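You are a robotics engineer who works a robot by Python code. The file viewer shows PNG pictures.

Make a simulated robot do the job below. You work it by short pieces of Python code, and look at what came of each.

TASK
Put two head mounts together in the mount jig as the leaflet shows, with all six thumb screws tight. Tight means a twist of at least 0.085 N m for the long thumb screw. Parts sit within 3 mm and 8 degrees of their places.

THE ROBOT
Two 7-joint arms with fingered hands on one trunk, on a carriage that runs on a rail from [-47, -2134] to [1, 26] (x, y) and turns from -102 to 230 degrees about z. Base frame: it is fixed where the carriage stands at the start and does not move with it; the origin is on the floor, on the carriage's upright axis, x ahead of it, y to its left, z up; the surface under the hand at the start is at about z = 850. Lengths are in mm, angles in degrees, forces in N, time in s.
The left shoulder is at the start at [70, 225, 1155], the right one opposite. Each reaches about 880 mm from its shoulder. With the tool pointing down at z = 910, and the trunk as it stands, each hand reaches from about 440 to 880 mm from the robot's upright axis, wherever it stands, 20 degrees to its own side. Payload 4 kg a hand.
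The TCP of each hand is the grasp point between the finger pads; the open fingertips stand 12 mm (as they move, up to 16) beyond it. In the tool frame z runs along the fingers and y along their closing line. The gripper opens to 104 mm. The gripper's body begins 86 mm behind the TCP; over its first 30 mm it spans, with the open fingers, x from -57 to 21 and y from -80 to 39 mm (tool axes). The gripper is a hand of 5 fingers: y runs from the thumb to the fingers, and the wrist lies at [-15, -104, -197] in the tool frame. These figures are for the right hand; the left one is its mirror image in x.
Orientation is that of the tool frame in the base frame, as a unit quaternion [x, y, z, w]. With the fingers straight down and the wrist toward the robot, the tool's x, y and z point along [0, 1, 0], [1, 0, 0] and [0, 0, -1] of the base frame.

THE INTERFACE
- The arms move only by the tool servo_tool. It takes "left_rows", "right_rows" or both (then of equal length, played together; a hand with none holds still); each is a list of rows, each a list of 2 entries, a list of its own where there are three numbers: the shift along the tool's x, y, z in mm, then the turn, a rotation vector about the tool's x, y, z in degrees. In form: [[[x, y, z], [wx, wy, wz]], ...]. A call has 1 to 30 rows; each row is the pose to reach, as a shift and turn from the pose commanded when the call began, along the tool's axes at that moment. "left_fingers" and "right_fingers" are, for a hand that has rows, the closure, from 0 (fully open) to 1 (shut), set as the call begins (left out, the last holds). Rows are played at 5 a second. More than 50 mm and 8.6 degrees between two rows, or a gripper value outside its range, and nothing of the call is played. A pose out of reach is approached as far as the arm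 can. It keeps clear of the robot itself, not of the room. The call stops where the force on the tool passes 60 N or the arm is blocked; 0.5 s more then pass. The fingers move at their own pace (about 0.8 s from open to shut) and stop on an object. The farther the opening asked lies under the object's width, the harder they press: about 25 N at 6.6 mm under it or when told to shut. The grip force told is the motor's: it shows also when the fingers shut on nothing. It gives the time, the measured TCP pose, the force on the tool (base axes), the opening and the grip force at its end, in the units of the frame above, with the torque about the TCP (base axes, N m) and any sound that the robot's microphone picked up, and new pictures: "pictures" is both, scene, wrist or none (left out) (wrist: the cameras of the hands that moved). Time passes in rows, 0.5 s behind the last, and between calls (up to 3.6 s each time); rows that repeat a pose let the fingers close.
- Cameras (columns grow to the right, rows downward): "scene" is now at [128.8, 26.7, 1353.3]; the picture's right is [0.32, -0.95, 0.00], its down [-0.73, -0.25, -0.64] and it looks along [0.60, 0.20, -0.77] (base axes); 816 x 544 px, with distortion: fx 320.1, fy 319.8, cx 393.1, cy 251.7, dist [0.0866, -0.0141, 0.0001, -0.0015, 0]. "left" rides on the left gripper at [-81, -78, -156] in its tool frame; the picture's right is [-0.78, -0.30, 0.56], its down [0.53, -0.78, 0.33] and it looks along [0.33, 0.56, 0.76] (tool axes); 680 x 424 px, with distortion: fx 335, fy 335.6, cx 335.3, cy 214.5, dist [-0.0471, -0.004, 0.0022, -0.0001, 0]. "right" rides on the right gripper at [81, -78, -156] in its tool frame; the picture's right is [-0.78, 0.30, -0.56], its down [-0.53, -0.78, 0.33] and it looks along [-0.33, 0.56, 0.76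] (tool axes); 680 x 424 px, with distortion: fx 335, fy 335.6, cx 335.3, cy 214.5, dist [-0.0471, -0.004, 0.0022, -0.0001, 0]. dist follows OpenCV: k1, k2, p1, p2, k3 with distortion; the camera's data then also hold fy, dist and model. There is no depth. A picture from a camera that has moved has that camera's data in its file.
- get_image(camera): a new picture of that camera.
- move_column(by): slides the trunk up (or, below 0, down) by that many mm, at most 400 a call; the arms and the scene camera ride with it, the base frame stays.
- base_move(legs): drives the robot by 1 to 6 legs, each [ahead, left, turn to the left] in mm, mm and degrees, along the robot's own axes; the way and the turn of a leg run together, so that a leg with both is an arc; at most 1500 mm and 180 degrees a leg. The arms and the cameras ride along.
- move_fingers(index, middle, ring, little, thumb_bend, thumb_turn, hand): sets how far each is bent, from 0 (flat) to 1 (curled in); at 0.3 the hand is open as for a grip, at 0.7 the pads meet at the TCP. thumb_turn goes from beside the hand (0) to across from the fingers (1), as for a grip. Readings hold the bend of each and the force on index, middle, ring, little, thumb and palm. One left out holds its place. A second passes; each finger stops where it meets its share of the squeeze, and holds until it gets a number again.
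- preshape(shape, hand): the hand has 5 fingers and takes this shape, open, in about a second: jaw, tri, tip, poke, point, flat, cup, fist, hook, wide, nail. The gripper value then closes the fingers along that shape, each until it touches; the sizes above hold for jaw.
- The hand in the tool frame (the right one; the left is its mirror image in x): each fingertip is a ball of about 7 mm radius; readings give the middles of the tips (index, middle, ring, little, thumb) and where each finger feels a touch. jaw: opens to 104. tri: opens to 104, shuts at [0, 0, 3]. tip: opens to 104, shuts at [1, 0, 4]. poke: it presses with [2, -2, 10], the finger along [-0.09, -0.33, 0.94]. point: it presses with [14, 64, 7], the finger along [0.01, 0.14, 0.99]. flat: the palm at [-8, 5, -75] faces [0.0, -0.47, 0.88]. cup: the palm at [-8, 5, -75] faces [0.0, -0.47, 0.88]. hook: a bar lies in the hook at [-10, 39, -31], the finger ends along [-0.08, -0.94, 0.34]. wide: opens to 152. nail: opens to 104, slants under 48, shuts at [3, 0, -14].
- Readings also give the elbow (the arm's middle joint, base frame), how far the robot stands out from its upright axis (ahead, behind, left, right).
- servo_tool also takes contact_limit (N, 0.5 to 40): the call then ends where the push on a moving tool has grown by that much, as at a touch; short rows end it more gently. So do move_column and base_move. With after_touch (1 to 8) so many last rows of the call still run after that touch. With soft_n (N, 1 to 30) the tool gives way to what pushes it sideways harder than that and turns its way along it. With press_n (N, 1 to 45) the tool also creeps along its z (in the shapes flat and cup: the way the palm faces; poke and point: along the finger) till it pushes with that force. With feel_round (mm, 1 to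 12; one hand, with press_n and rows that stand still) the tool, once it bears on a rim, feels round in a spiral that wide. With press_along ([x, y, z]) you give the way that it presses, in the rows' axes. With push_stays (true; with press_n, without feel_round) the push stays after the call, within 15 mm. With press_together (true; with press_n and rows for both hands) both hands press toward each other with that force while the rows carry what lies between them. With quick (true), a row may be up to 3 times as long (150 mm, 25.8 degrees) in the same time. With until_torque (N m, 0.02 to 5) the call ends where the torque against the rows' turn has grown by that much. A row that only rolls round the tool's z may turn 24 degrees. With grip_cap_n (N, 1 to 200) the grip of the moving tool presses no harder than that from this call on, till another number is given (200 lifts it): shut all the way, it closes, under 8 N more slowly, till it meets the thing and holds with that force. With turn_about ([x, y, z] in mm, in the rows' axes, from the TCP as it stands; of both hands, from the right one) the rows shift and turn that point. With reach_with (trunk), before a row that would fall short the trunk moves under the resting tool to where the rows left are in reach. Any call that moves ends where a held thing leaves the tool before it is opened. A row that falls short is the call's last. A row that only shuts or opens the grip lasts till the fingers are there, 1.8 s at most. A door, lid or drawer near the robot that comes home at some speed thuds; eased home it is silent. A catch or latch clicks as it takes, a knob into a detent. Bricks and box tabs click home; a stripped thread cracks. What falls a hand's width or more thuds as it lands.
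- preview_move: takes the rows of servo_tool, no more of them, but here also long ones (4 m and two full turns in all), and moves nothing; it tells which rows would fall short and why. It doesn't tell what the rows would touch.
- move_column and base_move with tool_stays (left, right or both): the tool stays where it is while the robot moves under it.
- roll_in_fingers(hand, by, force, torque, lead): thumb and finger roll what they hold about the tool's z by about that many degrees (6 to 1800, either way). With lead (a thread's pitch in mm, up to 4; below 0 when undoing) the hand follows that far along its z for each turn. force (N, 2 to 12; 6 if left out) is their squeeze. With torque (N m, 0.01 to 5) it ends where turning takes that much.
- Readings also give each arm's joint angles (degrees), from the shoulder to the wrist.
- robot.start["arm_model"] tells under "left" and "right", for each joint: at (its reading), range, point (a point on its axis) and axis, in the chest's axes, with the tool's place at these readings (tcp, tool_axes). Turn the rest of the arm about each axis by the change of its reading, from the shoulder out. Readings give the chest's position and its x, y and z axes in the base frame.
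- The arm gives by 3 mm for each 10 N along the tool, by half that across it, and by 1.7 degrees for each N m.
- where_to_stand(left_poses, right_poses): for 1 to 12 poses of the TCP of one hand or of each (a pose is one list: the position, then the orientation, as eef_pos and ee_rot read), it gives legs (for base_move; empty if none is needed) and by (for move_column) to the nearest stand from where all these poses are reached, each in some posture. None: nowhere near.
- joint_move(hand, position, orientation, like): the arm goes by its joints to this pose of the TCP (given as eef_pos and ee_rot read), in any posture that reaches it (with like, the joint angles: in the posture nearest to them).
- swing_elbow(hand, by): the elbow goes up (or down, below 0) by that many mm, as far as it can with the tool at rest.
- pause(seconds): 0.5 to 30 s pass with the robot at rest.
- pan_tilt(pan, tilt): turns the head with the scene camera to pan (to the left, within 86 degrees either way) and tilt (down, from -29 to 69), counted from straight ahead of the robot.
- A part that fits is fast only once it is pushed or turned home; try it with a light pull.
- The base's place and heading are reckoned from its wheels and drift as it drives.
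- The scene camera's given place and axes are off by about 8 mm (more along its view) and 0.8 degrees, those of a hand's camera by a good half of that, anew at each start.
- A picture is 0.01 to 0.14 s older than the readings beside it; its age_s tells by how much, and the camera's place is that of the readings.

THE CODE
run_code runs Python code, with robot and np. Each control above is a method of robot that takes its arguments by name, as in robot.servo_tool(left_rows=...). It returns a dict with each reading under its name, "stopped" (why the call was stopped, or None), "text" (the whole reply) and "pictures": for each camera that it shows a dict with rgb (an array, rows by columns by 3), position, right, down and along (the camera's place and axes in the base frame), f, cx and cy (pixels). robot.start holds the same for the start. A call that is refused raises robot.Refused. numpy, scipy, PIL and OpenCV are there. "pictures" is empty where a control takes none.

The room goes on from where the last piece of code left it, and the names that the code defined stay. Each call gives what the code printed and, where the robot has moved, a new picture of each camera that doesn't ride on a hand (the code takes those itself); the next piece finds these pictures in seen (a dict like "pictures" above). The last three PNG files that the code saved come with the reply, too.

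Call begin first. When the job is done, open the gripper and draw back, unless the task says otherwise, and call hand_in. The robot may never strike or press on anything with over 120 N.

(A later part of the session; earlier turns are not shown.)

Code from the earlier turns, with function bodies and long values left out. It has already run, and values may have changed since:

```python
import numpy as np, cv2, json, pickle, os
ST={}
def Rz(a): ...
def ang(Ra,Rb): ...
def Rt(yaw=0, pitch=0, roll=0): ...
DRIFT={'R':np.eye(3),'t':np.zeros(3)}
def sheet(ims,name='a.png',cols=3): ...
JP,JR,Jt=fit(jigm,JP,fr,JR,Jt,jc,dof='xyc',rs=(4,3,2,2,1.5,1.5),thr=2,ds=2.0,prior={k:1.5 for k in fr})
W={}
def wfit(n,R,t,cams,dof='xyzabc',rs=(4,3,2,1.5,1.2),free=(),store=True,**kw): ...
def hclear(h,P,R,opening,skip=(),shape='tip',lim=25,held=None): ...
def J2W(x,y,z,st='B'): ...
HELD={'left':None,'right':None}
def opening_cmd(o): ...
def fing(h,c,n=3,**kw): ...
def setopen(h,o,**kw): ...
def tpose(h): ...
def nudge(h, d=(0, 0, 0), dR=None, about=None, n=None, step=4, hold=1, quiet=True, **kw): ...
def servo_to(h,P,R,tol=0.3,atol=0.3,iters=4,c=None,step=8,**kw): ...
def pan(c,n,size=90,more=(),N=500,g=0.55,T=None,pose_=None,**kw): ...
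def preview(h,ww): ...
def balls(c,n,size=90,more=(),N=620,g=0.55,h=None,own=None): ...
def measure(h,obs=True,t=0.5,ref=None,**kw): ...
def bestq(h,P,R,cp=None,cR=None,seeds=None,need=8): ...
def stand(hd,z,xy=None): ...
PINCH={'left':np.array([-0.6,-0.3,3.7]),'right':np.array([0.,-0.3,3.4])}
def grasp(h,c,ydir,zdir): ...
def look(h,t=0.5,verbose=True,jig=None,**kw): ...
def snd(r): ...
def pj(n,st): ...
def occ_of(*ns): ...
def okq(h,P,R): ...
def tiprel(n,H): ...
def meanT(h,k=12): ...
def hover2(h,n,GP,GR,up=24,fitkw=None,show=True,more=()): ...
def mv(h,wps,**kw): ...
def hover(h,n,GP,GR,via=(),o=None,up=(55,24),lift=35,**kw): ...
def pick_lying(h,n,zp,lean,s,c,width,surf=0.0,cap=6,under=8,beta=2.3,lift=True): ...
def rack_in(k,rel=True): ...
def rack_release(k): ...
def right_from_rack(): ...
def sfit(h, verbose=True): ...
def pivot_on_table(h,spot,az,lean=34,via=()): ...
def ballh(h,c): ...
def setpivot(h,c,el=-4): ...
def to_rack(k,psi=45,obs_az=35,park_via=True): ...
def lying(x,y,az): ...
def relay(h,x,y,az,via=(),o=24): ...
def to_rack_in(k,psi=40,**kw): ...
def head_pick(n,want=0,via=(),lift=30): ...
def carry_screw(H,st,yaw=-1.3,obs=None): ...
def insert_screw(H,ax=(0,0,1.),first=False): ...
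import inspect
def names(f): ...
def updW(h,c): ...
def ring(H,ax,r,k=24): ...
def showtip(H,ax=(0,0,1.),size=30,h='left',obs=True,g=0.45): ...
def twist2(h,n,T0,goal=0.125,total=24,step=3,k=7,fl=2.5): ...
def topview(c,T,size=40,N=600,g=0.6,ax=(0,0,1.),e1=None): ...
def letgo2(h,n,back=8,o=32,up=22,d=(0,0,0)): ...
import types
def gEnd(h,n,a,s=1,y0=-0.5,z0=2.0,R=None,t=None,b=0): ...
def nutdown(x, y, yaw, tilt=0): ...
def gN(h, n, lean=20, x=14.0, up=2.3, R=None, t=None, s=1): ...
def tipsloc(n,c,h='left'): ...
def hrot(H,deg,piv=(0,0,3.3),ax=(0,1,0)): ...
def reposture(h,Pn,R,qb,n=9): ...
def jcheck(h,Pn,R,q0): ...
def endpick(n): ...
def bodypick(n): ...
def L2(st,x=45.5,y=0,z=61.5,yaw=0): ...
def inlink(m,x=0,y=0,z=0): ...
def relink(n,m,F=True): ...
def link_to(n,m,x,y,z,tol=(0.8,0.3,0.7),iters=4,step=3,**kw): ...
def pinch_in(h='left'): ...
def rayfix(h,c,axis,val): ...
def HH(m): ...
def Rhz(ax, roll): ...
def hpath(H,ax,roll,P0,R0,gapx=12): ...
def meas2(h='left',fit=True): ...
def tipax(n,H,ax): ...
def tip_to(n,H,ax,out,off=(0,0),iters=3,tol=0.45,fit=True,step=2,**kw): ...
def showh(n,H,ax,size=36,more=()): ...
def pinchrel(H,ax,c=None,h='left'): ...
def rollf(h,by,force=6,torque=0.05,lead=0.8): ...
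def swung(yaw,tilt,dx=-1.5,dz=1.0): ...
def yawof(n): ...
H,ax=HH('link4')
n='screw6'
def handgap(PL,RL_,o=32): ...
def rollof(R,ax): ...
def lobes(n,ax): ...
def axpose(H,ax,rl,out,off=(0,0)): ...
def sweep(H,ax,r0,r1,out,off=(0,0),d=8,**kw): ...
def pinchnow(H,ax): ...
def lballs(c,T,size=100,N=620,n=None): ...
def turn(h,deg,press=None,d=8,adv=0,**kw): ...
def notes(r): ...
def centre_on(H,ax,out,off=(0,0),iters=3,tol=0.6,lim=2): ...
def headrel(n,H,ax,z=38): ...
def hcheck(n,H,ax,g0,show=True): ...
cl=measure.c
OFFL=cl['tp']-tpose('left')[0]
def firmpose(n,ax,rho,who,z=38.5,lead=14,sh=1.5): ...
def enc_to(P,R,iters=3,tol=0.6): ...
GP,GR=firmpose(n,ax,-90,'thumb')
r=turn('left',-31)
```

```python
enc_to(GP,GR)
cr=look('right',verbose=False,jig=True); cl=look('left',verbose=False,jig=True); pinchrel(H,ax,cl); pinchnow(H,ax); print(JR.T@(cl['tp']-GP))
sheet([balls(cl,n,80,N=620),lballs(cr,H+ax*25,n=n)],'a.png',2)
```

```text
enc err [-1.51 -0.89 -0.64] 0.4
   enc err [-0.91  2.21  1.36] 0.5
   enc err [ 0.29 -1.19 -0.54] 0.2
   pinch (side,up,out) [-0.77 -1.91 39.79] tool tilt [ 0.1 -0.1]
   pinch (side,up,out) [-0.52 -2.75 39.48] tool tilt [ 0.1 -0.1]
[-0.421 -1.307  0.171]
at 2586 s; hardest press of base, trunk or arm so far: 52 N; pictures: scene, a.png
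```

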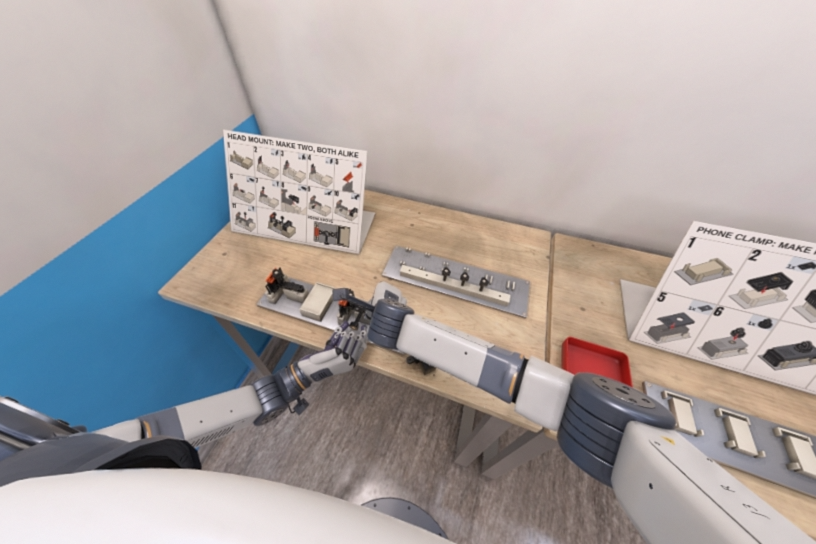

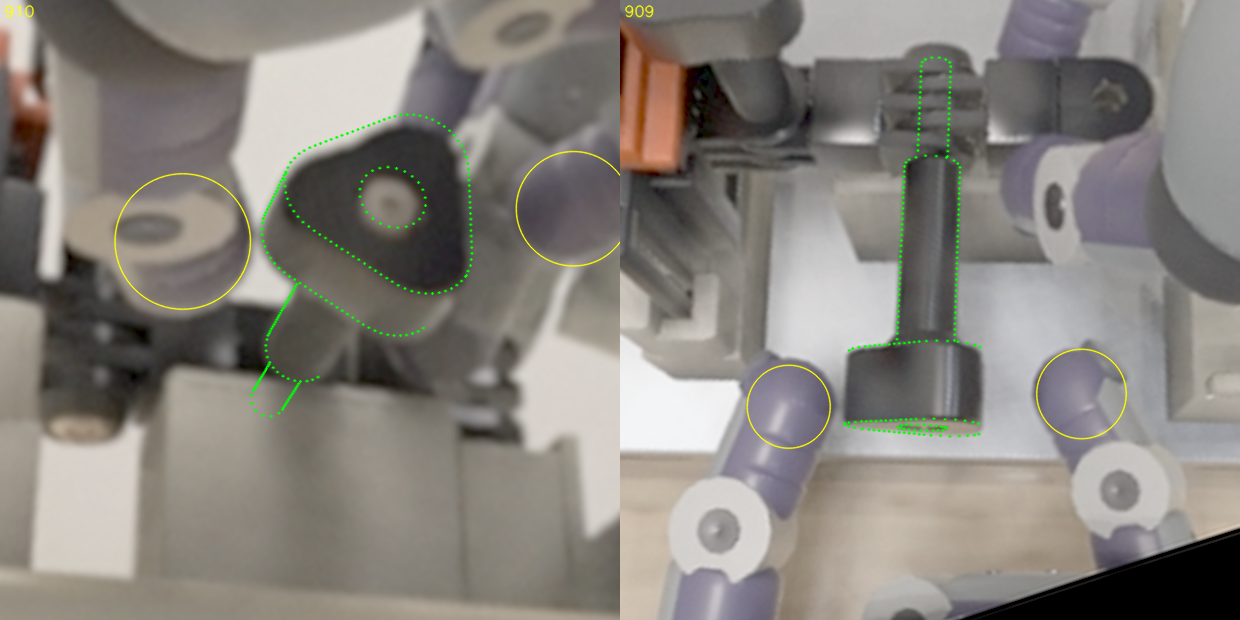

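```python
T0=meanT('left',10); print(T0)
r=fing('left',opening_cmd(14),8,grip_cap_n=22); snd(r)
print(ST['left_finger forces'],ST['left_touch'],ST['left_opening'],ST['left_mean force'],[ST['left_fingertips'][i] for i in (0,4)])
tq,done=twist2('left',n,T0,goal=0.125,total=30,k=5,fl=3.5)
print(ST['left_joint angles'],ST['right_mean force'])
if tq>0.1:
    T,F,s=meanT('left',10); print('held',(T-T0[0])@ax,(T-T0[0]),F,s)
cl=look('left',verbose=False,jig=True); cr=look('right',verbose=False,jig=True)
sheet([pan(c,n,120,more=('link4','screw1','latch1'),T=H+ax*10+[0,15,10],N=620) for c in (cl,cr)],'a.png',2)
```

```text
(array([ 0.   ,  0.003, -0.005]), array([-0.15, -0.24,  0.18]), array([0.004, 0.005, 0.007]))
[10.3, 0.1, 0.0, 0.0, 9.8, 0.0] [[-1.0, 10.4, 2.2], None, None, None, [0.5, -11.3, 3.3]] 18.5 [0.83, -0.03, 0.24] [[-0.9, 14.2, 2.8], [-1.5, -15.8, 3.0]]
   turned 3 torque 0.008 F [ 1.6 -0.1 -0.4] ff [11.6, 11.3] open 17.3 tips [[-1.5, 13.9, 4.5], [-1.2, -16.5, 3.2]]
   turned 6 torque 0.010 F [ 1.4  0.4 -0.2] ff [11.2, 11.7] open 17.3 tips [[-1.5, 13.9, 4.5], [-1.2, -16.5, 3.2]]
   turned 9 torque 0.040 F [ 1.4  0.4 -0.3] ff [9.2, 10.1] open 17.2 tips [[-0.1, 13.6, 4.0], [0.3, -15.7, 2.2]]
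   turned 12 torque 0.078 F [ 1.7  0.4 -0.3] ff [8.6, 9.5] open 16.9 tips [[-0.1, 13.6, 4.0], [0.2, -16.3, 3.5]]
   turned 15 torque 0.068 F [ 2.   0.3 -0.3] ff [9.8, 10.2] open 16.1 tips [[-0.1, 14.9, 4.0], [0.2, -14.9, 3.0]]
   turned 18 torque 0.038 F [ 0.8  0.  -0. ] ff [7.9, 8.2] open 16.9 tips [[0.9, 14.7, 4.5], [0.2, -14.9, 3.0]]
   turned 21 torque 0.062 F [ 0.6  0.3 -0.1] ff [4.8, 5.1] open 15.6 tips [[-1.3, 15.0, 3.7], [0.3, -15.9, 2.2]]
   turned 24 torque 0.060 F [ 0.5  0.7 -0.2] ff [4.2, 4.9] open 16.2 tips [[-1.2, 14.8, 4.8], [-0.5, -16.4, 3.3]]
   turned 27 torque 0.080 F [-0.1 -0.1 -0.2] ff [6.7, 7.3] open 14.8 tips [[-1.2, 15.4, 3.8], [-0.5, -16.6, 2.9]]
   turned 30 torque 0.076 F [ 1.2 -0.2 -0.6] ff [6.8, 6.8] open 14.9 tips [[0.2, 15.5, 3.7], [-0.5, -16.6, 2.9]]
[-13.2, 43.5, -36.9, 89.2, 18.7, 27.7, -94.2] [0.73, -2.2, 0.33]
at 2629 s; hardest press of base, trunk or arm so far: 52 N; pictures: scene, a.png
```

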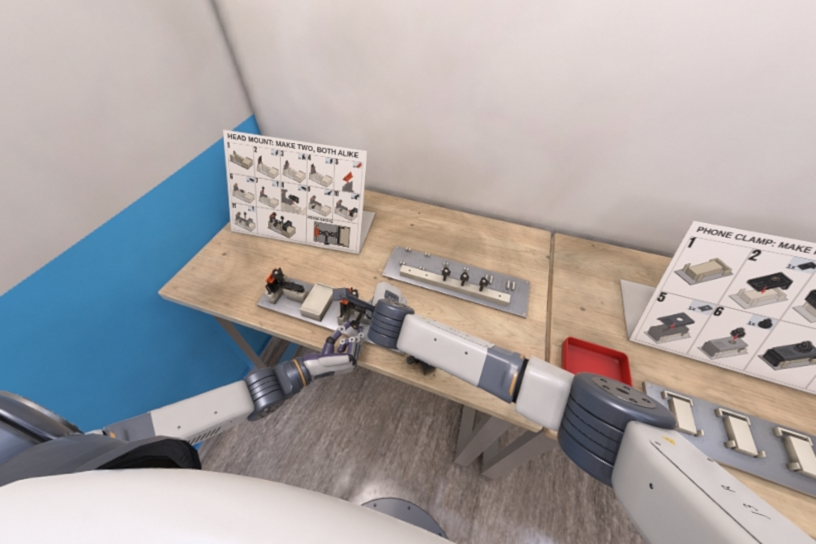

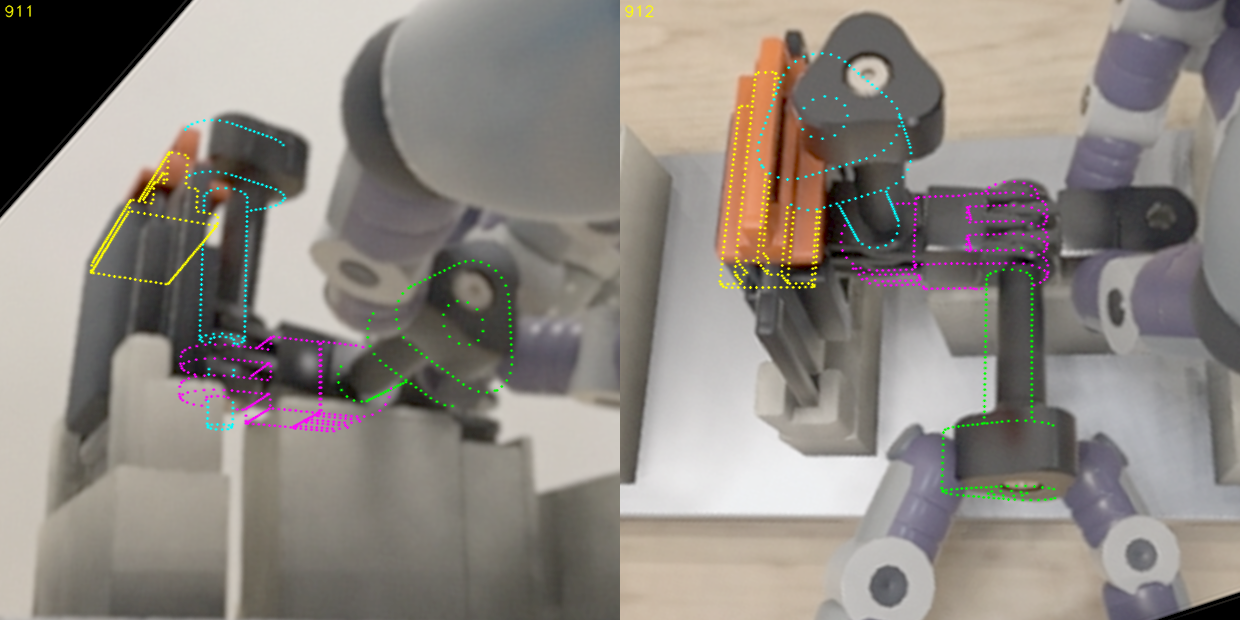

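```python
r=turn('left',-18,d=3); notes(r)
for o in (17,20,24,33):
    r=fing('left',opening_cmd(o),3,grip_cap_n=8); snd(r)
print(ST['left_mean force'],ST['right_mean force'])
d=hcheck(n,H,ax,0.0,show=False)
cl,cr=measure.c,measure.co
sheet([pan(c,n,120,more=('link4','screw1','latch1'),T=H+ax*10+[0,15,10],N=620) for c in (cl,cr)],'a.png',2)
```

```text
turn -18 None roll -92 F [-0.4, 1.0, -1.0] T [0.0, 0.03, -0.02] ff [5.3, 4.7] Fr [0.6, 0.9, 0.2]
[-0.21, 0.21, 0.37] [0.81, -0.04, 0.57]
screw6 score 0.29 shoulder [481.71 224.94 912.19] axis [-0.999  0.032 -0.009] lobe az 88.2
   head (side,up,out) [ 0.39 -0.22 38.07] gap 0.07
   pinch (side,up,out) [-0.63 -0.98 39.64] tool tilt [ 0.3 -0.5]
    [(np.float64(-153.1), 'index'), (np.float64(-93.1), 'thumb'), (np.float64(-33.1), 'index'), (np.float64(26.9), 'thumb')]
at 2636 s; hardest press of base, trunk or arm so far: 52 N; pictures: scene, a.png
```

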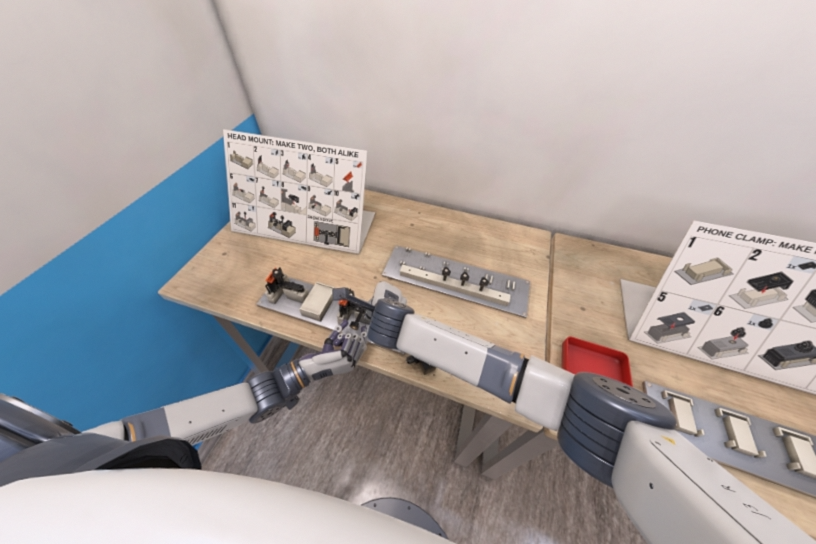

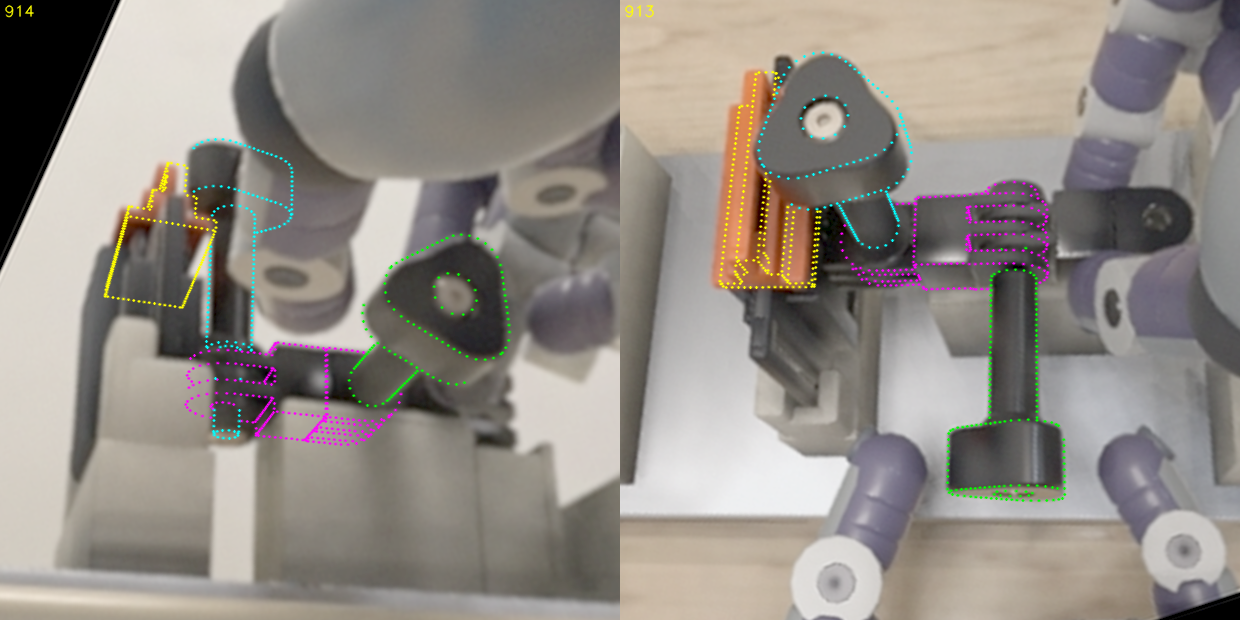

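```python
for o in (16,19,25):
    r=fing('right',opening_cmd(o),3,grip_cap_n=8); snd(r)
HELD['right']=None
r=nudge('right',(0,-4,30),step=6); notes(r)
r=nudge('right',(0,0,45),step=10); notes(r)
setopen('right',3)
def holdpose(sn,yaw=5,lean=15,dz=0):
    R,t=W[sn]; top=t+np.array([0,0,43.9+8.5+dz])
    a=np.radians(lean); zd=Rz(yaw)@np.array([0,np.sin(a),-np.cos(a)])
    return grasp('right',top,Rz(yaw)[:,0],zd)
for yaw in (0,15,30):
    for lean in (10,20):
        P,R=holdpose('screw1',yaw,lean); print(yaw,lean,okq('right',P,R),hclear('right',P,R,3)[:3])
```

```text
0 10 (6, [49, -17, -85, 62, 11, -72, 89]) [(0.4, 'thumb', 'screw1'), (0.9, 'index', 'screw1'), (15.4, 'index2', 'screw1')]
0 20 (12, [45, -11, -82, 69, 8, -65, 93]) [(0.2, 'thumb', 'screw1'), (1.0, 'index', 'screw1'), (15.2, 'index2', 'screw1')]
15 10 (10, [51, -13, -86, 65, 18, -63, 76]) [(0.5, 'thumb', 'screw1'), (0.9, 'index', 'screw1'), (15.2, 'index2', 'screw1')]
15 20 (15, [49, -8, -84, 69, 19, -54, 79]) [(0.5, 'thumb', 'screw1'), (1.0, 'index', 'screw1'), (15.0, 'index2', 'screw1')]
30 10 (13, [54, -10, -87, 65, 28, -53, 60]) [(0.0, 'thumb', 'screw1'), (0.9, 'index', 'screw1'), (15.3, 'index2', 'screw1')]
30 20 (17, [53, -6, -86, 67, 35, -44, 60]) [(0.1, 'thumb', 'screw1'), (1.0, 'index', 'screw1'), (15.0, 'index2', 'screw1')]
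at 2644 s; hardest press of base, trunk or arm so far: 52 N; pictures: scene
```

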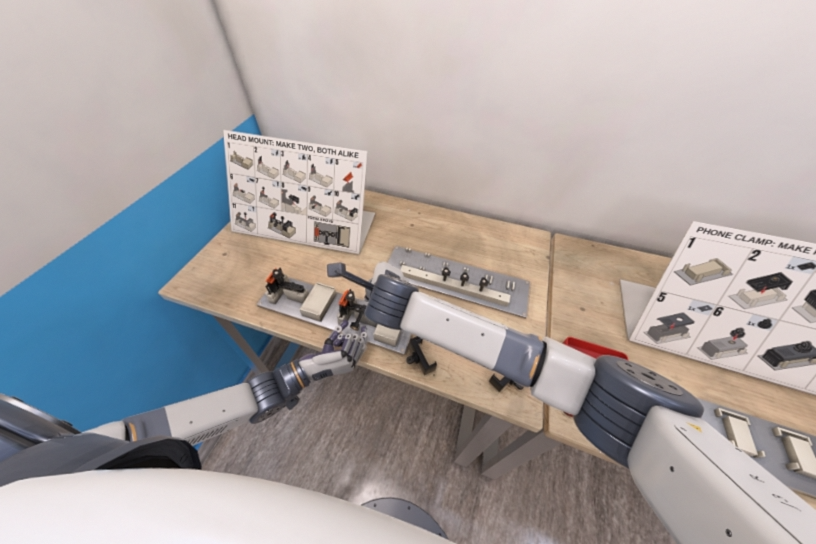

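```python
r=fing('right',opening_cmd(0.5),4,grip_cap_n=8); print(ST['right_fingertips'],ST['right_finger forces'])
P,R=holdpose('screw1',13,20); P=P+R[:,1]*1.6
mv('right',[(P+[0,0,14],R)],step=10,astep=5,need=2)
cr=look('right',jig=True)
servo_to('right',P+[0,0,4],R,tol=0.8,atol=1,iters=2,c=cr,contact_limit=2)
r=nudge('right',(0,0,-7),step=0.8,contact_limit=2,hold=0); notes(r)
for k in range(5):
    r=nudge('right',(0,0,-1.0),n=1,hold=3); snd(r); print(ST['right_mean force'],ST['right_finger forces'],[ST['right_fingertips'][i] for i in (0,4)])
    if ST['right_mean force'][2]>8: break
cl=look('left',verbose=False,jig=True); cr=look('right',verbose=False,jig=True)
sheet([pan(c,n,130,more=('link4','screw1','latch1'),T=H+ax*10+[0,15,20],N=620) for c in (cl,cr)],'a.png',2)
```

```text
[[1.8, 3.4, 4.3], [-9.5, -3.7, -56.3], [-24.4, -6.3, -63.0], [-36.0, -7.8, -68.8], [0.1, -4.9, 2.4]] [0.0, 0.1, 0.1, 0.1, 0.1, 0.0]
  path: near [] margin 15 q [50, -8, -84, 71, 18, -57, 81] 
loc 915 right n 824 d [-0.41  0.83  0.42 -0.07  0.08  0.06] sd 0.09 tcp [494.26 248.97 990.66]
   servo 915 n 824 err [ -1.36   2.39 -11.11] 0.42
   servo 916 n 812 err [ 1.04 -1.79  0.48] 0.3
   servo end 917 [0.35 0.29 0.4 ] 0.28
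t=2652.5 stop=stopped in row 8 (right hand): the force on the tool changed by as much as was asked | right p=[492.7, 251.0, 976.1] F=[0.7, 0.4, 1.2] T=[0.01, -0.01, -0.02] open=0.1 grip=7.8 ff=[0.0, 0.1, 0.1, 0.0, 0.0, 0.1]
   hardest press of base, trunk or arm so far: 52 N
   !! ["stopped in row 8 (right hand): the force on the tool changed by as much as was asked; the commanded pose now lies on the row's line, as far along as the tool got"]
[0.17, -0.7, 2.23] [0.1, 0.0, 0.1, 0.1, 0.0, 0.0] [[1.8, 3.4, 4.3], [0.1, -4.9, 2.4]]
[-0.5, -0.91, 4.01] [0.0, 0.0, 0.0, 0.0, 0.0, 0.1] [[1.8, 3.4, 4.3], [0.1, -4.9, 2.4]]
[0.16, -1.12, 6.2] [0.0, 0.1, 0.0, 0.0, 0.0, 0.0] [[1.8, 3.4, 4.3], [0.1, -4.9, 2.4]]
[0.21, -1.2, 5.61] [0.1, 0.0, 0.0, 0.1, 0.0, 0.0] [[1.6, 4.7, 3.6], [0.1, -4.9, 2.4]]
[0.31, -1.21, 7.12] [0.0, 0.0, 0.0, 0.0, 0.1, 0.1] [[0.7, 5.2, 3.4], [0.1, -4.9, 2.4]]
at 2658 s; hardest press of base, trunk or arm so far: 52 N; pictures: scene, a.png
```

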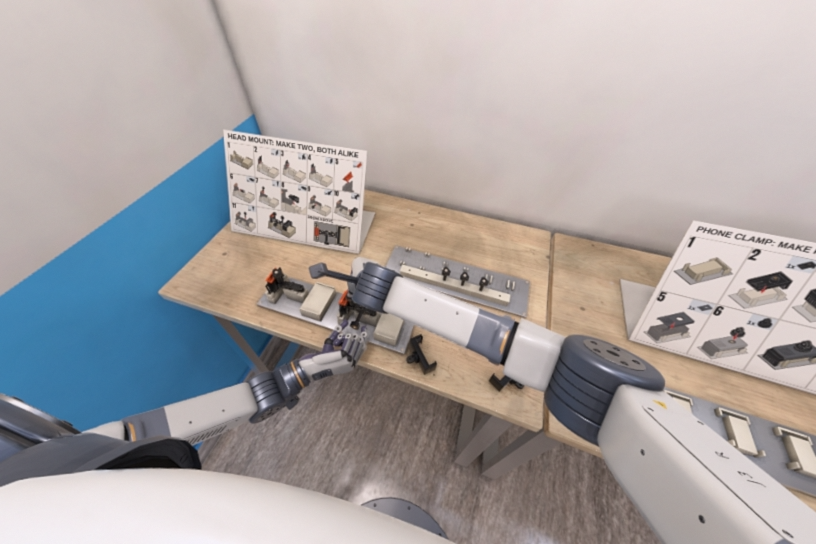

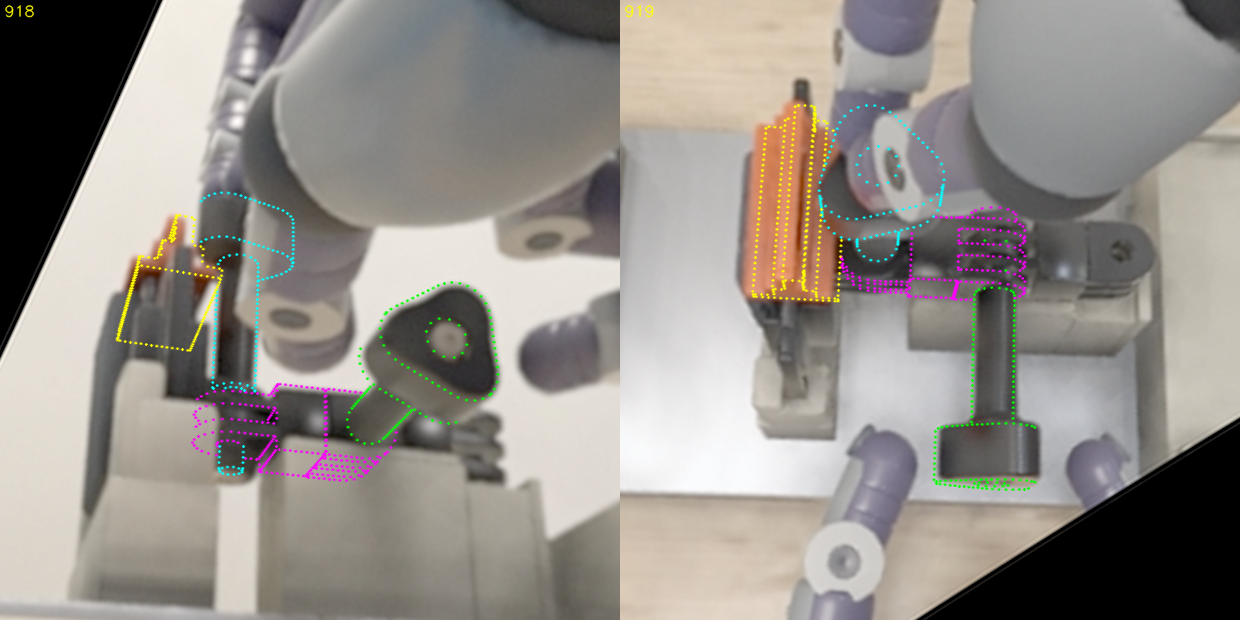

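```python
r=nudge('right',(0,0,-1.6),n=2,hold=3); print(ST['right_mean force'])
d=hcheck(n,H,ax,0.0,show=False)
OFFL=measure.c['tp']-tpose('left')[0]
rho=[a for a,w_ in lobes(n,ax) if w_=='thumb' and -125<a<-60][0]
GP,GR=firmpose(n,ax,rho,'thumb',z=38,lead=12,sh=1.0)
enc_to(GP,GR,iters=4)
T0=meanT('left',10); print(T0)
r=fing('left',opening_cmd(14),8,grip_cap_n=22); snd(r)
print(ST['left_finger forces'],ST['left_touch'],ST['left_opening'],ST['left_mean force'],[ST['left_fingertips'][i] for i in (0,4)])
tq,done=twist2('left',n,T0,goal=0.125,total=27,k=5,fl=4)
print(ST['left_joint angles'],ST['right_mean force'])
if tq>0.1:
    T,F,s=meanT('left',10); print('held',(T-T0[0])@ax,(T-T0[0]),F,s)
cl=look('left',verbose=False,jig=True); cr=look('right',verbose=False,jig=True)
sheet([pan(c,n,120,more=('link4','screw1','latch1'),T=H+ax*10+[0,15,10],N=620) for c in (cl,cr)],'a.png',2)
```

```text
[0.12, -2.05, 10.23]
screw6 score 0.38 shoulder [482.22 224.83 912.21] axis [-1.     0.023 -0.   ] lobe az 88.7
   head (side,up,out) [ 0.8   0.13 37.55] gap -0.45
   pinch (side,up,out) [-0.07 -0.33 40.48] tool tilt [ 0.2 -0.5]
    [(np.float64(-152.2), 'index'), (np.float64(-92.2), 'thumb'), (np.float64(-32.2), 'index'), (np.float64(27.8), 'thumb')]
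   enc err [ 2.9  -1.04 -0.43] 12.4
   enc err [-1.5  -1.14  0.37] 0.5
   enc err [ 0.8  -1.44 -0.03] 0.4
   enc err [0.7  2.36 0.07] 0.4
(array([-0.008, -0.   , -0.003]), array([ 0.04,  0.1 , -0.15]), array([0.004, 0.008, 0.004]))
[10.6, 0.1, 0.0, 0.0, 11.7, 0.1] [[0.0, 11.3, 3.4], None, None, None, [0.6, -10.1, 3.1]] 18.4 [0.49, 0.98, -0.05] [[0.2, 15.7, 3.2], [0.0, -15.7, 2.7]]
   turned 3 torque 0.034 F [-0.3  1.3 -0.3] ff [9.5, 11.2] open 17.5 tips [[-0.2, 14.9, 4.1], [-1.3, -14.9, 2.2]]
   turned 6 torque 0.045 F [ 1.5  1.  -0.1] ff [10.7, 12.6] open 17.4 tips [[-1.1, 15.6, 3.6], [-0.9, -14.2, 1.0]]
   turned 9 torque 0.086 F [ 2.   1.6 -0.4] ff [10.0, 13.5] open 16.9 tips [[-1.1, 15.6, 3.6], [-1.3, -14.9, 3.1]]
   turned 12 torque 0.082 F [2.9 0.6 0.4] ff [10.3, 12.6] open 17.4 tips [[-1.4, 16.3, 5.3], [0.3, -13.6, 1.6]]
   turned 15 torque 0.108 F [2.1 1.9 0.4] ff [10.1, 13.9] open 17.4 tips [[0.0, 15.4, 4.5], [-1.8, -15.2, 1.7]]
   turned 17 torque 0.133 F [2.3 1.5 0.3] ff [11.5, 14.3] open 17.9 tips [[-0.9, 15.9, 4.0], [-1.1, -15.3, 3.6]]
[-9.1, 42.7, -41.4, 82.3, 19.9, 40.1, -82.8] [-0.16, -1.7, 10.93]
held 0.10445027593290643 [-0.104  0.018  0.024] [2.12 1.21 0.22] [0.008 0.007 0.006]
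at 2697 s; hardest press of base, trunk or arm so far: 52 N; pictures: scene, a.png
```

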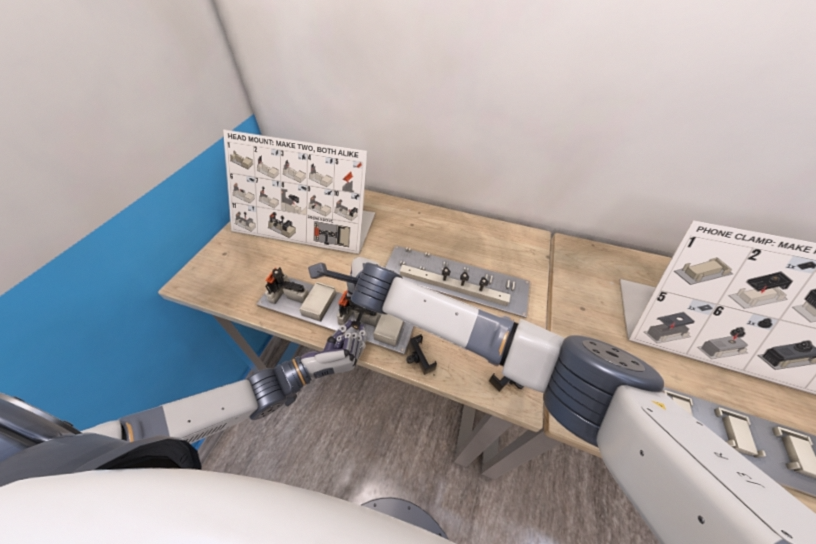

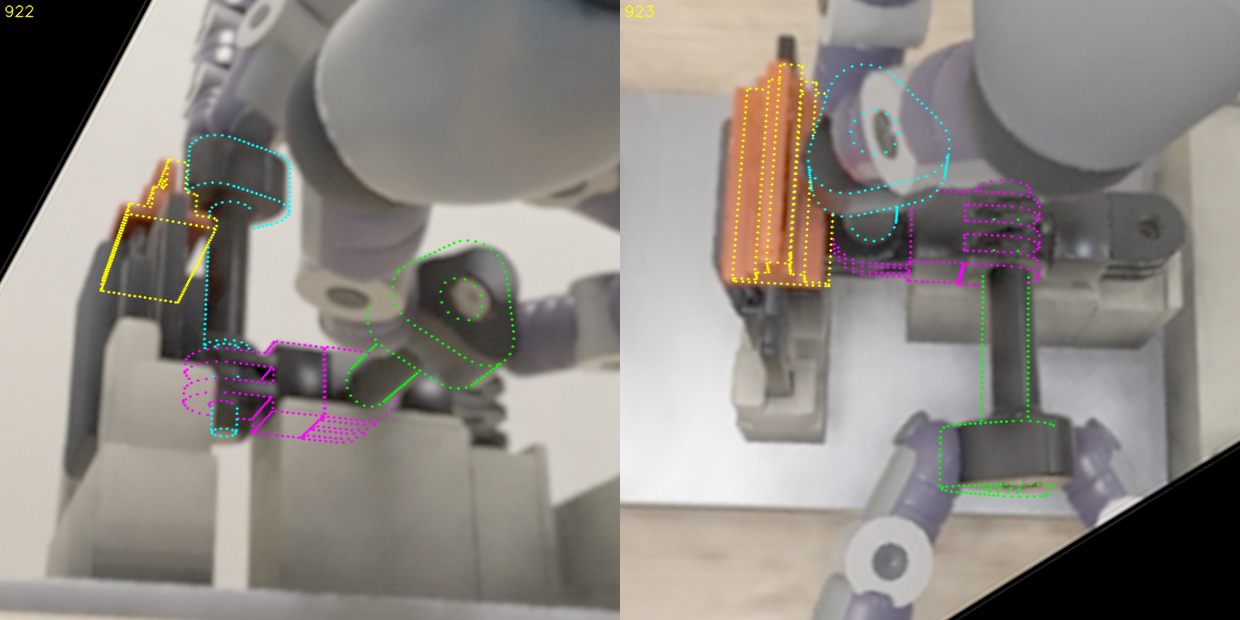

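```python
tq,done=twist2('left',n,T0,goal=0.135,total=8,step=2,k=7,fl=4)
T,F,s=meanT('left',10); print('held',(T-T0[0])@ax,F,s)
r=turn('left',-12,d=3); notes(r)
for o in (18,22,33):
    r=fing('left',opening_cmd(o),3,grip_cap_n=8); snd(r)
d=hcheck(n,H,ax,0.0)
```

```text
turned 2 torque 0.137 F [2.3 1.5 0.2] ff [12.7, 16.1] open 17.5 tips [[-0.3, 16.3, 3.6], [-1.5, -14.3, 2.0]]
held 0.1393539072344548 [2.24 1.49 0.3 ] [0.005 0.007 0.006]
   turn -12 None roll -97 F [1.4, 0.7, -0.8] T [-0.06, 0.02, -0.01] ff [12.4, 14.4] Fr [-0.4, -0.5, 10.9]
screw6 score 0.42 shoulder [483.23 224.64 912.73] axis [-0.999 -0.043  0.005] lobe az 92.4
   head (side,up,out) [ 3.47  0.85 36.45] gap -1.46
   pinch (side,up,out) [ 0.27 -1.11 37.14] tool tilt [ 0.1 -0.1]
    [(np.float64(-144.6), 'index'), (np.float64(-84.5), 'thumb'), (np.float64(-24.5), 'index'), (np.float64(35.4), 'thumb')]
at 2712 s; hardest press of base, trunk or arm so far: 52 N; pictures: scene, a.png
```

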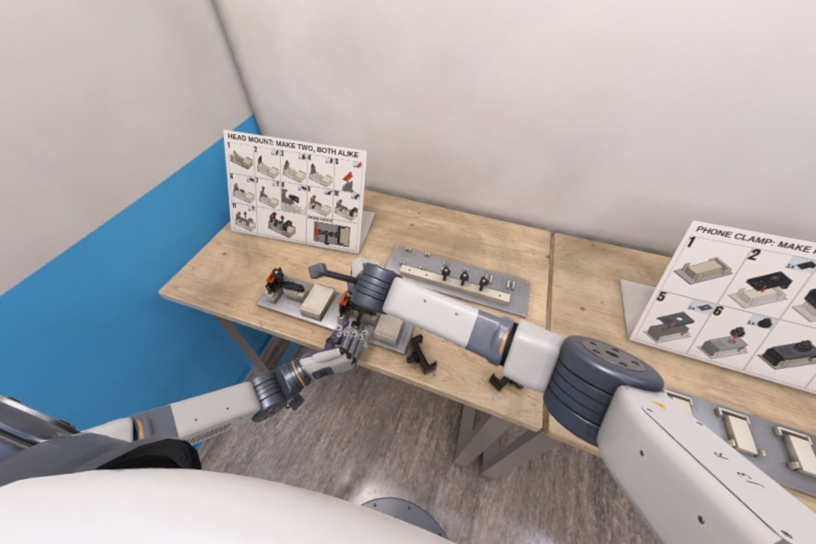

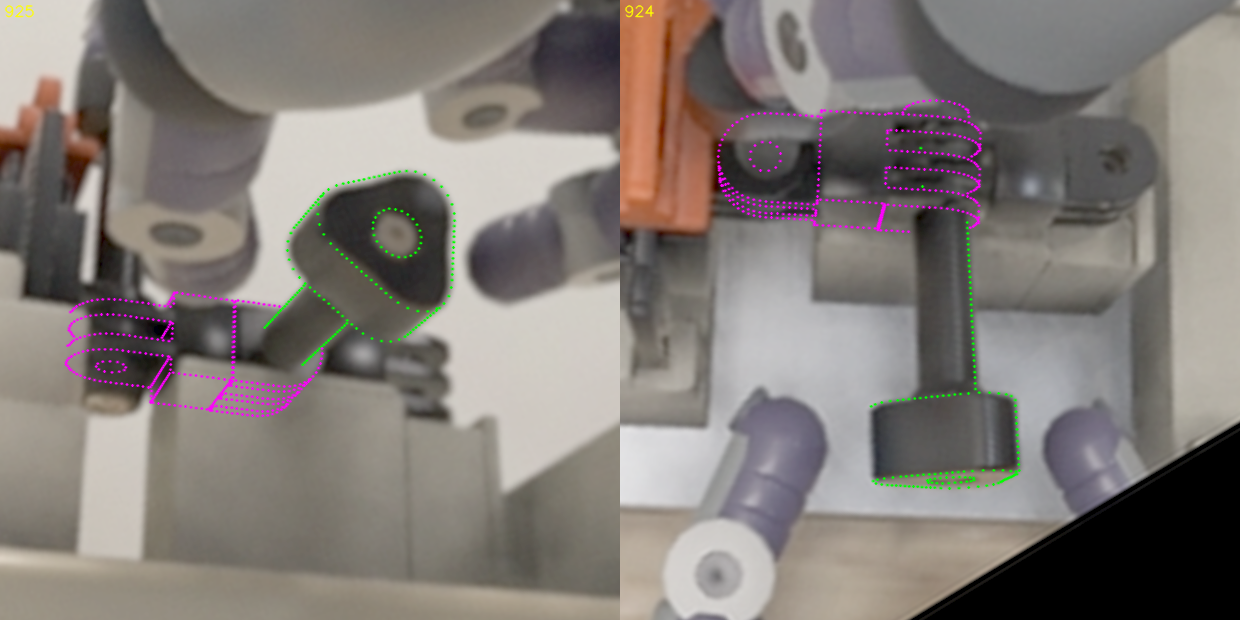

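```python
W['screw6']=(W['screw6'][0],W['screw6'][1])
r=nudge('left',ax*32,step=6); notes(r)
r=nudge('right',(0,0,6),step=1.5); notes(r)
r=nudge('right',(0,-10,50),step=10); notes(r)
L=[k+str(inspect.signature(v)) for k,v in list(globals().items()) if isinstance(v,types.FunctionType)]
print('; '.join(L[:62]))
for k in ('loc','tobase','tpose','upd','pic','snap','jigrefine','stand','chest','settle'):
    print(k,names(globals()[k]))
print(DRIFT)
```

```text
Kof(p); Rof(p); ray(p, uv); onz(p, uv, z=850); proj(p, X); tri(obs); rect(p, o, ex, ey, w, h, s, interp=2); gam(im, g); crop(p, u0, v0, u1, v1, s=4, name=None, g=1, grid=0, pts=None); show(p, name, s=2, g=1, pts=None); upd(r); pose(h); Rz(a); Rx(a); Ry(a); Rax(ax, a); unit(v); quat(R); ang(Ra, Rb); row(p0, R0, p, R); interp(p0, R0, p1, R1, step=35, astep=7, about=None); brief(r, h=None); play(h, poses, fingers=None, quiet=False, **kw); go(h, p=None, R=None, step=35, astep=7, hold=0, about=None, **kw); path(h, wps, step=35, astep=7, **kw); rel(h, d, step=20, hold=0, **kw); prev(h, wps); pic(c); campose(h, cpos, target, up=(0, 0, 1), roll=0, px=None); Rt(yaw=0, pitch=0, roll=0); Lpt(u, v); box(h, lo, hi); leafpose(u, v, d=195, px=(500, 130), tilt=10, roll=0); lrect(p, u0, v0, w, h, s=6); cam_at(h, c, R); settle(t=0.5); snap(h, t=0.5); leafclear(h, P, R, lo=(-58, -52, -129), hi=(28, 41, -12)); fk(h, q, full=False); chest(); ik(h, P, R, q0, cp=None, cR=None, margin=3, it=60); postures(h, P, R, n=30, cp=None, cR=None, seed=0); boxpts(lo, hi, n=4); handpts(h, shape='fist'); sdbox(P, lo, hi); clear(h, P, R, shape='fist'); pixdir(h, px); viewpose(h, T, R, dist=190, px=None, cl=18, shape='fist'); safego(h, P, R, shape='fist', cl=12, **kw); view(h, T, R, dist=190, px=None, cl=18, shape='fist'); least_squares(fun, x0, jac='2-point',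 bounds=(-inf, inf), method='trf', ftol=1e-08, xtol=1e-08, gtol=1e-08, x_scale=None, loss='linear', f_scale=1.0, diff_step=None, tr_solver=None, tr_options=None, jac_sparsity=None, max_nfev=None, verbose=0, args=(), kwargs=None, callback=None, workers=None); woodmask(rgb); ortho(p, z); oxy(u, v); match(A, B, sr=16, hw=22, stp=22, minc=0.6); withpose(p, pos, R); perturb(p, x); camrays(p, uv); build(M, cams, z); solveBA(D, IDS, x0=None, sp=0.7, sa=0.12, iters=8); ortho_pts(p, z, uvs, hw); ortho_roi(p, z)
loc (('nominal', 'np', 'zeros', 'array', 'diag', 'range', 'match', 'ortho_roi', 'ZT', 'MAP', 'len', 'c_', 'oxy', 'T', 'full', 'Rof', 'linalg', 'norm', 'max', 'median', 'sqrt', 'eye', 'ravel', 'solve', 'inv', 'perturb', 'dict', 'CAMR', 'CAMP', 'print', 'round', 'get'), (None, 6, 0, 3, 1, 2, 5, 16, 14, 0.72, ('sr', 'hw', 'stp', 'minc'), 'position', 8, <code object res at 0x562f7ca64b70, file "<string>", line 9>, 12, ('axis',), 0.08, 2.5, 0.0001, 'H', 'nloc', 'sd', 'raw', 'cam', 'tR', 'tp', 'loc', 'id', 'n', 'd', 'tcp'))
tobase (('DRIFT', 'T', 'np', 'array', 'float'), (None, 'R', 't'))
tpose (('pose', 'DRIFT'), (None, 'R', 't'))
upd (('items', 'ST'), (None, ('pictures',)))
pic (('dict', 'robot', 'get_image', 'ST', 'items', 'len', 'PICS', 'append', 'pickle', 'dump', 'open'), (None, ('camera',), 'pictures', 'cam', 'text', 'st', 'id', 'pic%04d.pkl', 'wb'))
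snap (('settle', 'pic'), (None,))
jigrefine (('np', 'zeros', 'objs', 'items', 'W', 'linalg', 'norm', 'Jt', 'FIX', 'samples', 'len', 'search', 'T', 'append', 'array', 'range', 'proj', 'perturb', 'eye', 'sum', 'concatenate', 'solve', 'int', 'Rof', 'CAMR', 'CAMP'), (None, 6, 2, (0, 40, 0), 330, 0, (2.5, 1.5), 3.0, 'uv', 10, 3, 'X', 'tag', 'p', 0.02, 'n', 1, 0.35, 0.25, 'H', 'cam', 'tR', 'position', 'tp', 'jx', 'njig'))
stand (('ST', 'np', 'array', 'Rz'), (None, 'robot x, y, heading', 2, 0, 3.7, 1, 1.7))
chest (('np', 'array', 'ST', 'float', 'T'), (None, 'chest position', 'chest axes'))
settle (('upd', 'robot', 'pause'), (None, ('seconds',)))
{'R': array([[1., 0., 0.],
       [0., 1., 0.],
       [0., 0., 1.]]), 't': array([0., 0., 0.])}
at 2717 s; hardest press of base, trunk or arm so far: 52 N; pictures: scene
```

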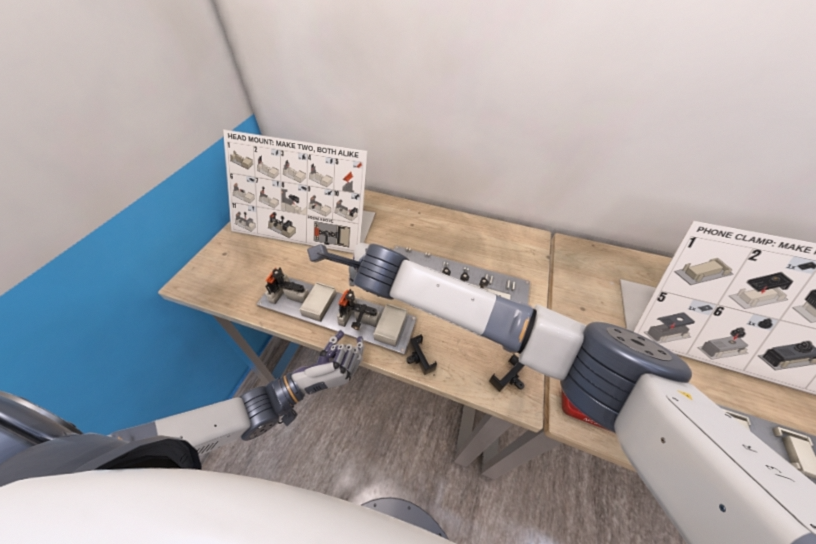

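```python
def holdA(yaw,pitch,sn='screw2',dz=0):
    R=Rt(yaw,pitch); top=W[sn][1]+np.array([0,0,43.9+8+dz])
    return top-R@np.array([0,-4.5,2.6]),R
print(Rt(0,30).round(2))
for z in (1220,1260,1300):
    for yaw in (45,60):
        for pitch in (25,35,45):
            P,R=holdA(yaw,pitch); b=bestq('right',P,R,cp=np.array([0,0,z*1.0]),cR=np.eye(3))
            print(z,yaw,pitch,b[0] if b else None, hclear('right',P,R,1,lim=30)[1:3] if z==1220 else '')
HA,axA=HH('link3')
for z in (1220,1260,1300):
    print(z,[(rl,(lambda b:b[0][0] if b else None)(bestq('left',*axpose(HA,axA,rl,o_),cp=np.array([0,0,z*1.0]),cR=np.eye(3)))) for rl,o_ in ((-120,40),(-90,40),(-60,40),(-60,80),(-30,80))])
```

```text
[[ 0.    0.87  0.5 ]
 [ 1.    0.    0.  ]
 [ 0.    0.5  -0.87]]
1220 45 25 None [(4.5, 'index', 'screw2'), (13.5, 'thumb2', 'screw2')]
1220 45 35 None [(6.4, 'index', 'screw2'), (11.0, 'thumb2', 'screw2')]
1220 45 45 None [(8.2, 'index', 'screw2'), (8.6, 'thumb2', 'screw2')]
1220 60 25 None [(4.5, 'index', 'screw2'), (14.2, 'thumb2', 'screw2')]
1220 60 35 None [(6.4, 'index', 'screw2'), (11.9, 'thumb2', 'screw2')]
1220 60 45 None [(8.2, 'index', 'screw2'), (9.6, 'thumb2', 'screw2')]
1260 45 25 None 
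1260 45 35 None 
1260 45 45 None 
1260 60 25 None 
1260 60 35 None 
1260 60 45 None 
1300 45 25 None 
1300 45 35 None 
1300 45 45 None 
1300 60 25 None 
1300 60 35 None 
1300 60 45 None 
1220 [(-120, 44), (-90, 41), (-60, 34), (-60, 30), (-30, 20)]
1260 [(-120, 46), (-90, 45), (-60, 39), (-60, 36), (-30, 25)]
1300 [(-120, 45), (-90, 50), (-60, 46), (-60, 42), (-30, 31)]
at 2717 s; hardest press of base, trunk or arm so far: 52 N; pictures: none, as the robot has not moved
```

```python
print(stand(30,1300))
def bq(h,P,R,hd,z):
    cp,cR=stand(hd,z); b=bestq(h,P,R,cp=cp,cR=cR); return b[0] if b else None
for hd in (20,30,40):
    for z in (1250,1330):
        print(hd,z,'R',[(yaw,(bq('right',*holdpose('screw2',yaw,20),hd,z) or [None])[0]) for yaw in (10,30,50)],
          'L',[(rl,(bq('left',*axpose(HA,axA,rl,o_),hd,z) or [None])[0]) for rl,o_ in ((-120,40),(-90,40),(-60,40),(-60,80),(-30,80))])
print(W['screw2'][0].round(2))
```

```text
(array([   0.,    0., 1300.]), array([[ 0.866, -0.5  ,  0.   ],
       [ 0.5  ,  0.866,  0.   ],
       [ 0.   ,  0.   ,  1.   ]]))
20 1250 R [(10, 5), (30, 10), (50, 10)] L [(-120, 59), (-90, 57), (-60, 46), (-60, 41), (-30, 30)]
20 1330 R [(10, None), (30, 7), (50, 7)] L [(-120, 47), (-90, 65), (-60, 59), (-60, 54), (-30, 42)]
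30 1250 R [(10, 21), (30, 26), (50, 28)] L [(-120, 59), (-90, 64), (-60, 52), (-60, 46), (-30, 36)]
30 1330 R [(10, 19), (30, 24), (50, 25)] L [(-120, 45), (-90, 62), (-60, 66), (-60, 60), (-30, 48)]
40 1250 R [(10, 36), (30, 41), (50, 43)] L [(-120, 52), (-90, 59), (-60, 61), (-60, 54), (-30, 34)]
40 1330 R [(10, 34), (30, 39), (50, 41)] L [(-120, 32), (-90, 50), (-60, 57), (-60, 63), (-30, 47)]
[[ 0.44 -0.9  -0.02]
 [ 0.9   0.44 -0.01]
 [ 0.01 -0.01  1.  ]]
at 2717 s; hardest press of base, trunk or arm so far: 52 N; pictures: none, as the robot has not moved
```

```python
setopen('right',28)
W['link4']=(Rz(3.5)@JR,J2W(17.9,-0.3,61.55,'B')); W['link2']=inlink('link4')
n='link2'
GP,GR=gN('right',n,lean=22,x=18.5,up=3)
mv('right',[(GP+[0,-12,75],GR),(GP+[0,-6,35],GR)],step=12,astep=5)
cr=look('right',jig=True)
wfit('link2',*W['link2'],[cr],psig=(1,1,0.1,0.3,0.3,2),rs=(2.5,1.5,1.2,1),occ=occ_of('link4','screw6'))
wfit('link4',*W['link4'],[cr],psig=(1,1,0.1,0.3,0.3,2),rs=(2.5,1.5,1.2,1),occ=occ_of('link2','screw6','screw1'))
pj('link4','B'); pj('link2','B'); print(JR.T@(W[n][1]+W[n][0][:,0]*27.69-Jt))
sheet([balls(cr,'link2',110,more=('link4','screw6'),N=700)],'a.png',1)
```

```text
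path: near [] margin 19 q [41, -2, -79, 77, 6, -61, 89] 
loc 926 right n 781 d [ 0.2   0.64  0.3  -0.14  0.02  0.05] sd 0.08 tcp [493.4  199.11 951.38]
link2 fit n=158 good=0.22 rms=0.16 t=[490.81 224.56 912.09] eul=[-90.    0.  -88.8] sd=[0.27 0.26 0.1  0.3  0.3  0.83]
link4 fit n=174 good=0.20 rms=0.22 t=[490.06 252.42 912.09] eul=[  0.   -0.  -87.8] sd=[0.29 0.31 0.1  0.3  0.3  0.87]
   link4 in jig [18.07 -0.63 61.55] [ 0.  -0.   3.4]
   link2 in jig [45.9   0.74 61.55] [-90.   -1.9   2. ]
[73.564  1.934 61.543]
at 2721 s; hardest press of base, trunk or arm so far: 52 N; pictures: scene, a.png
```

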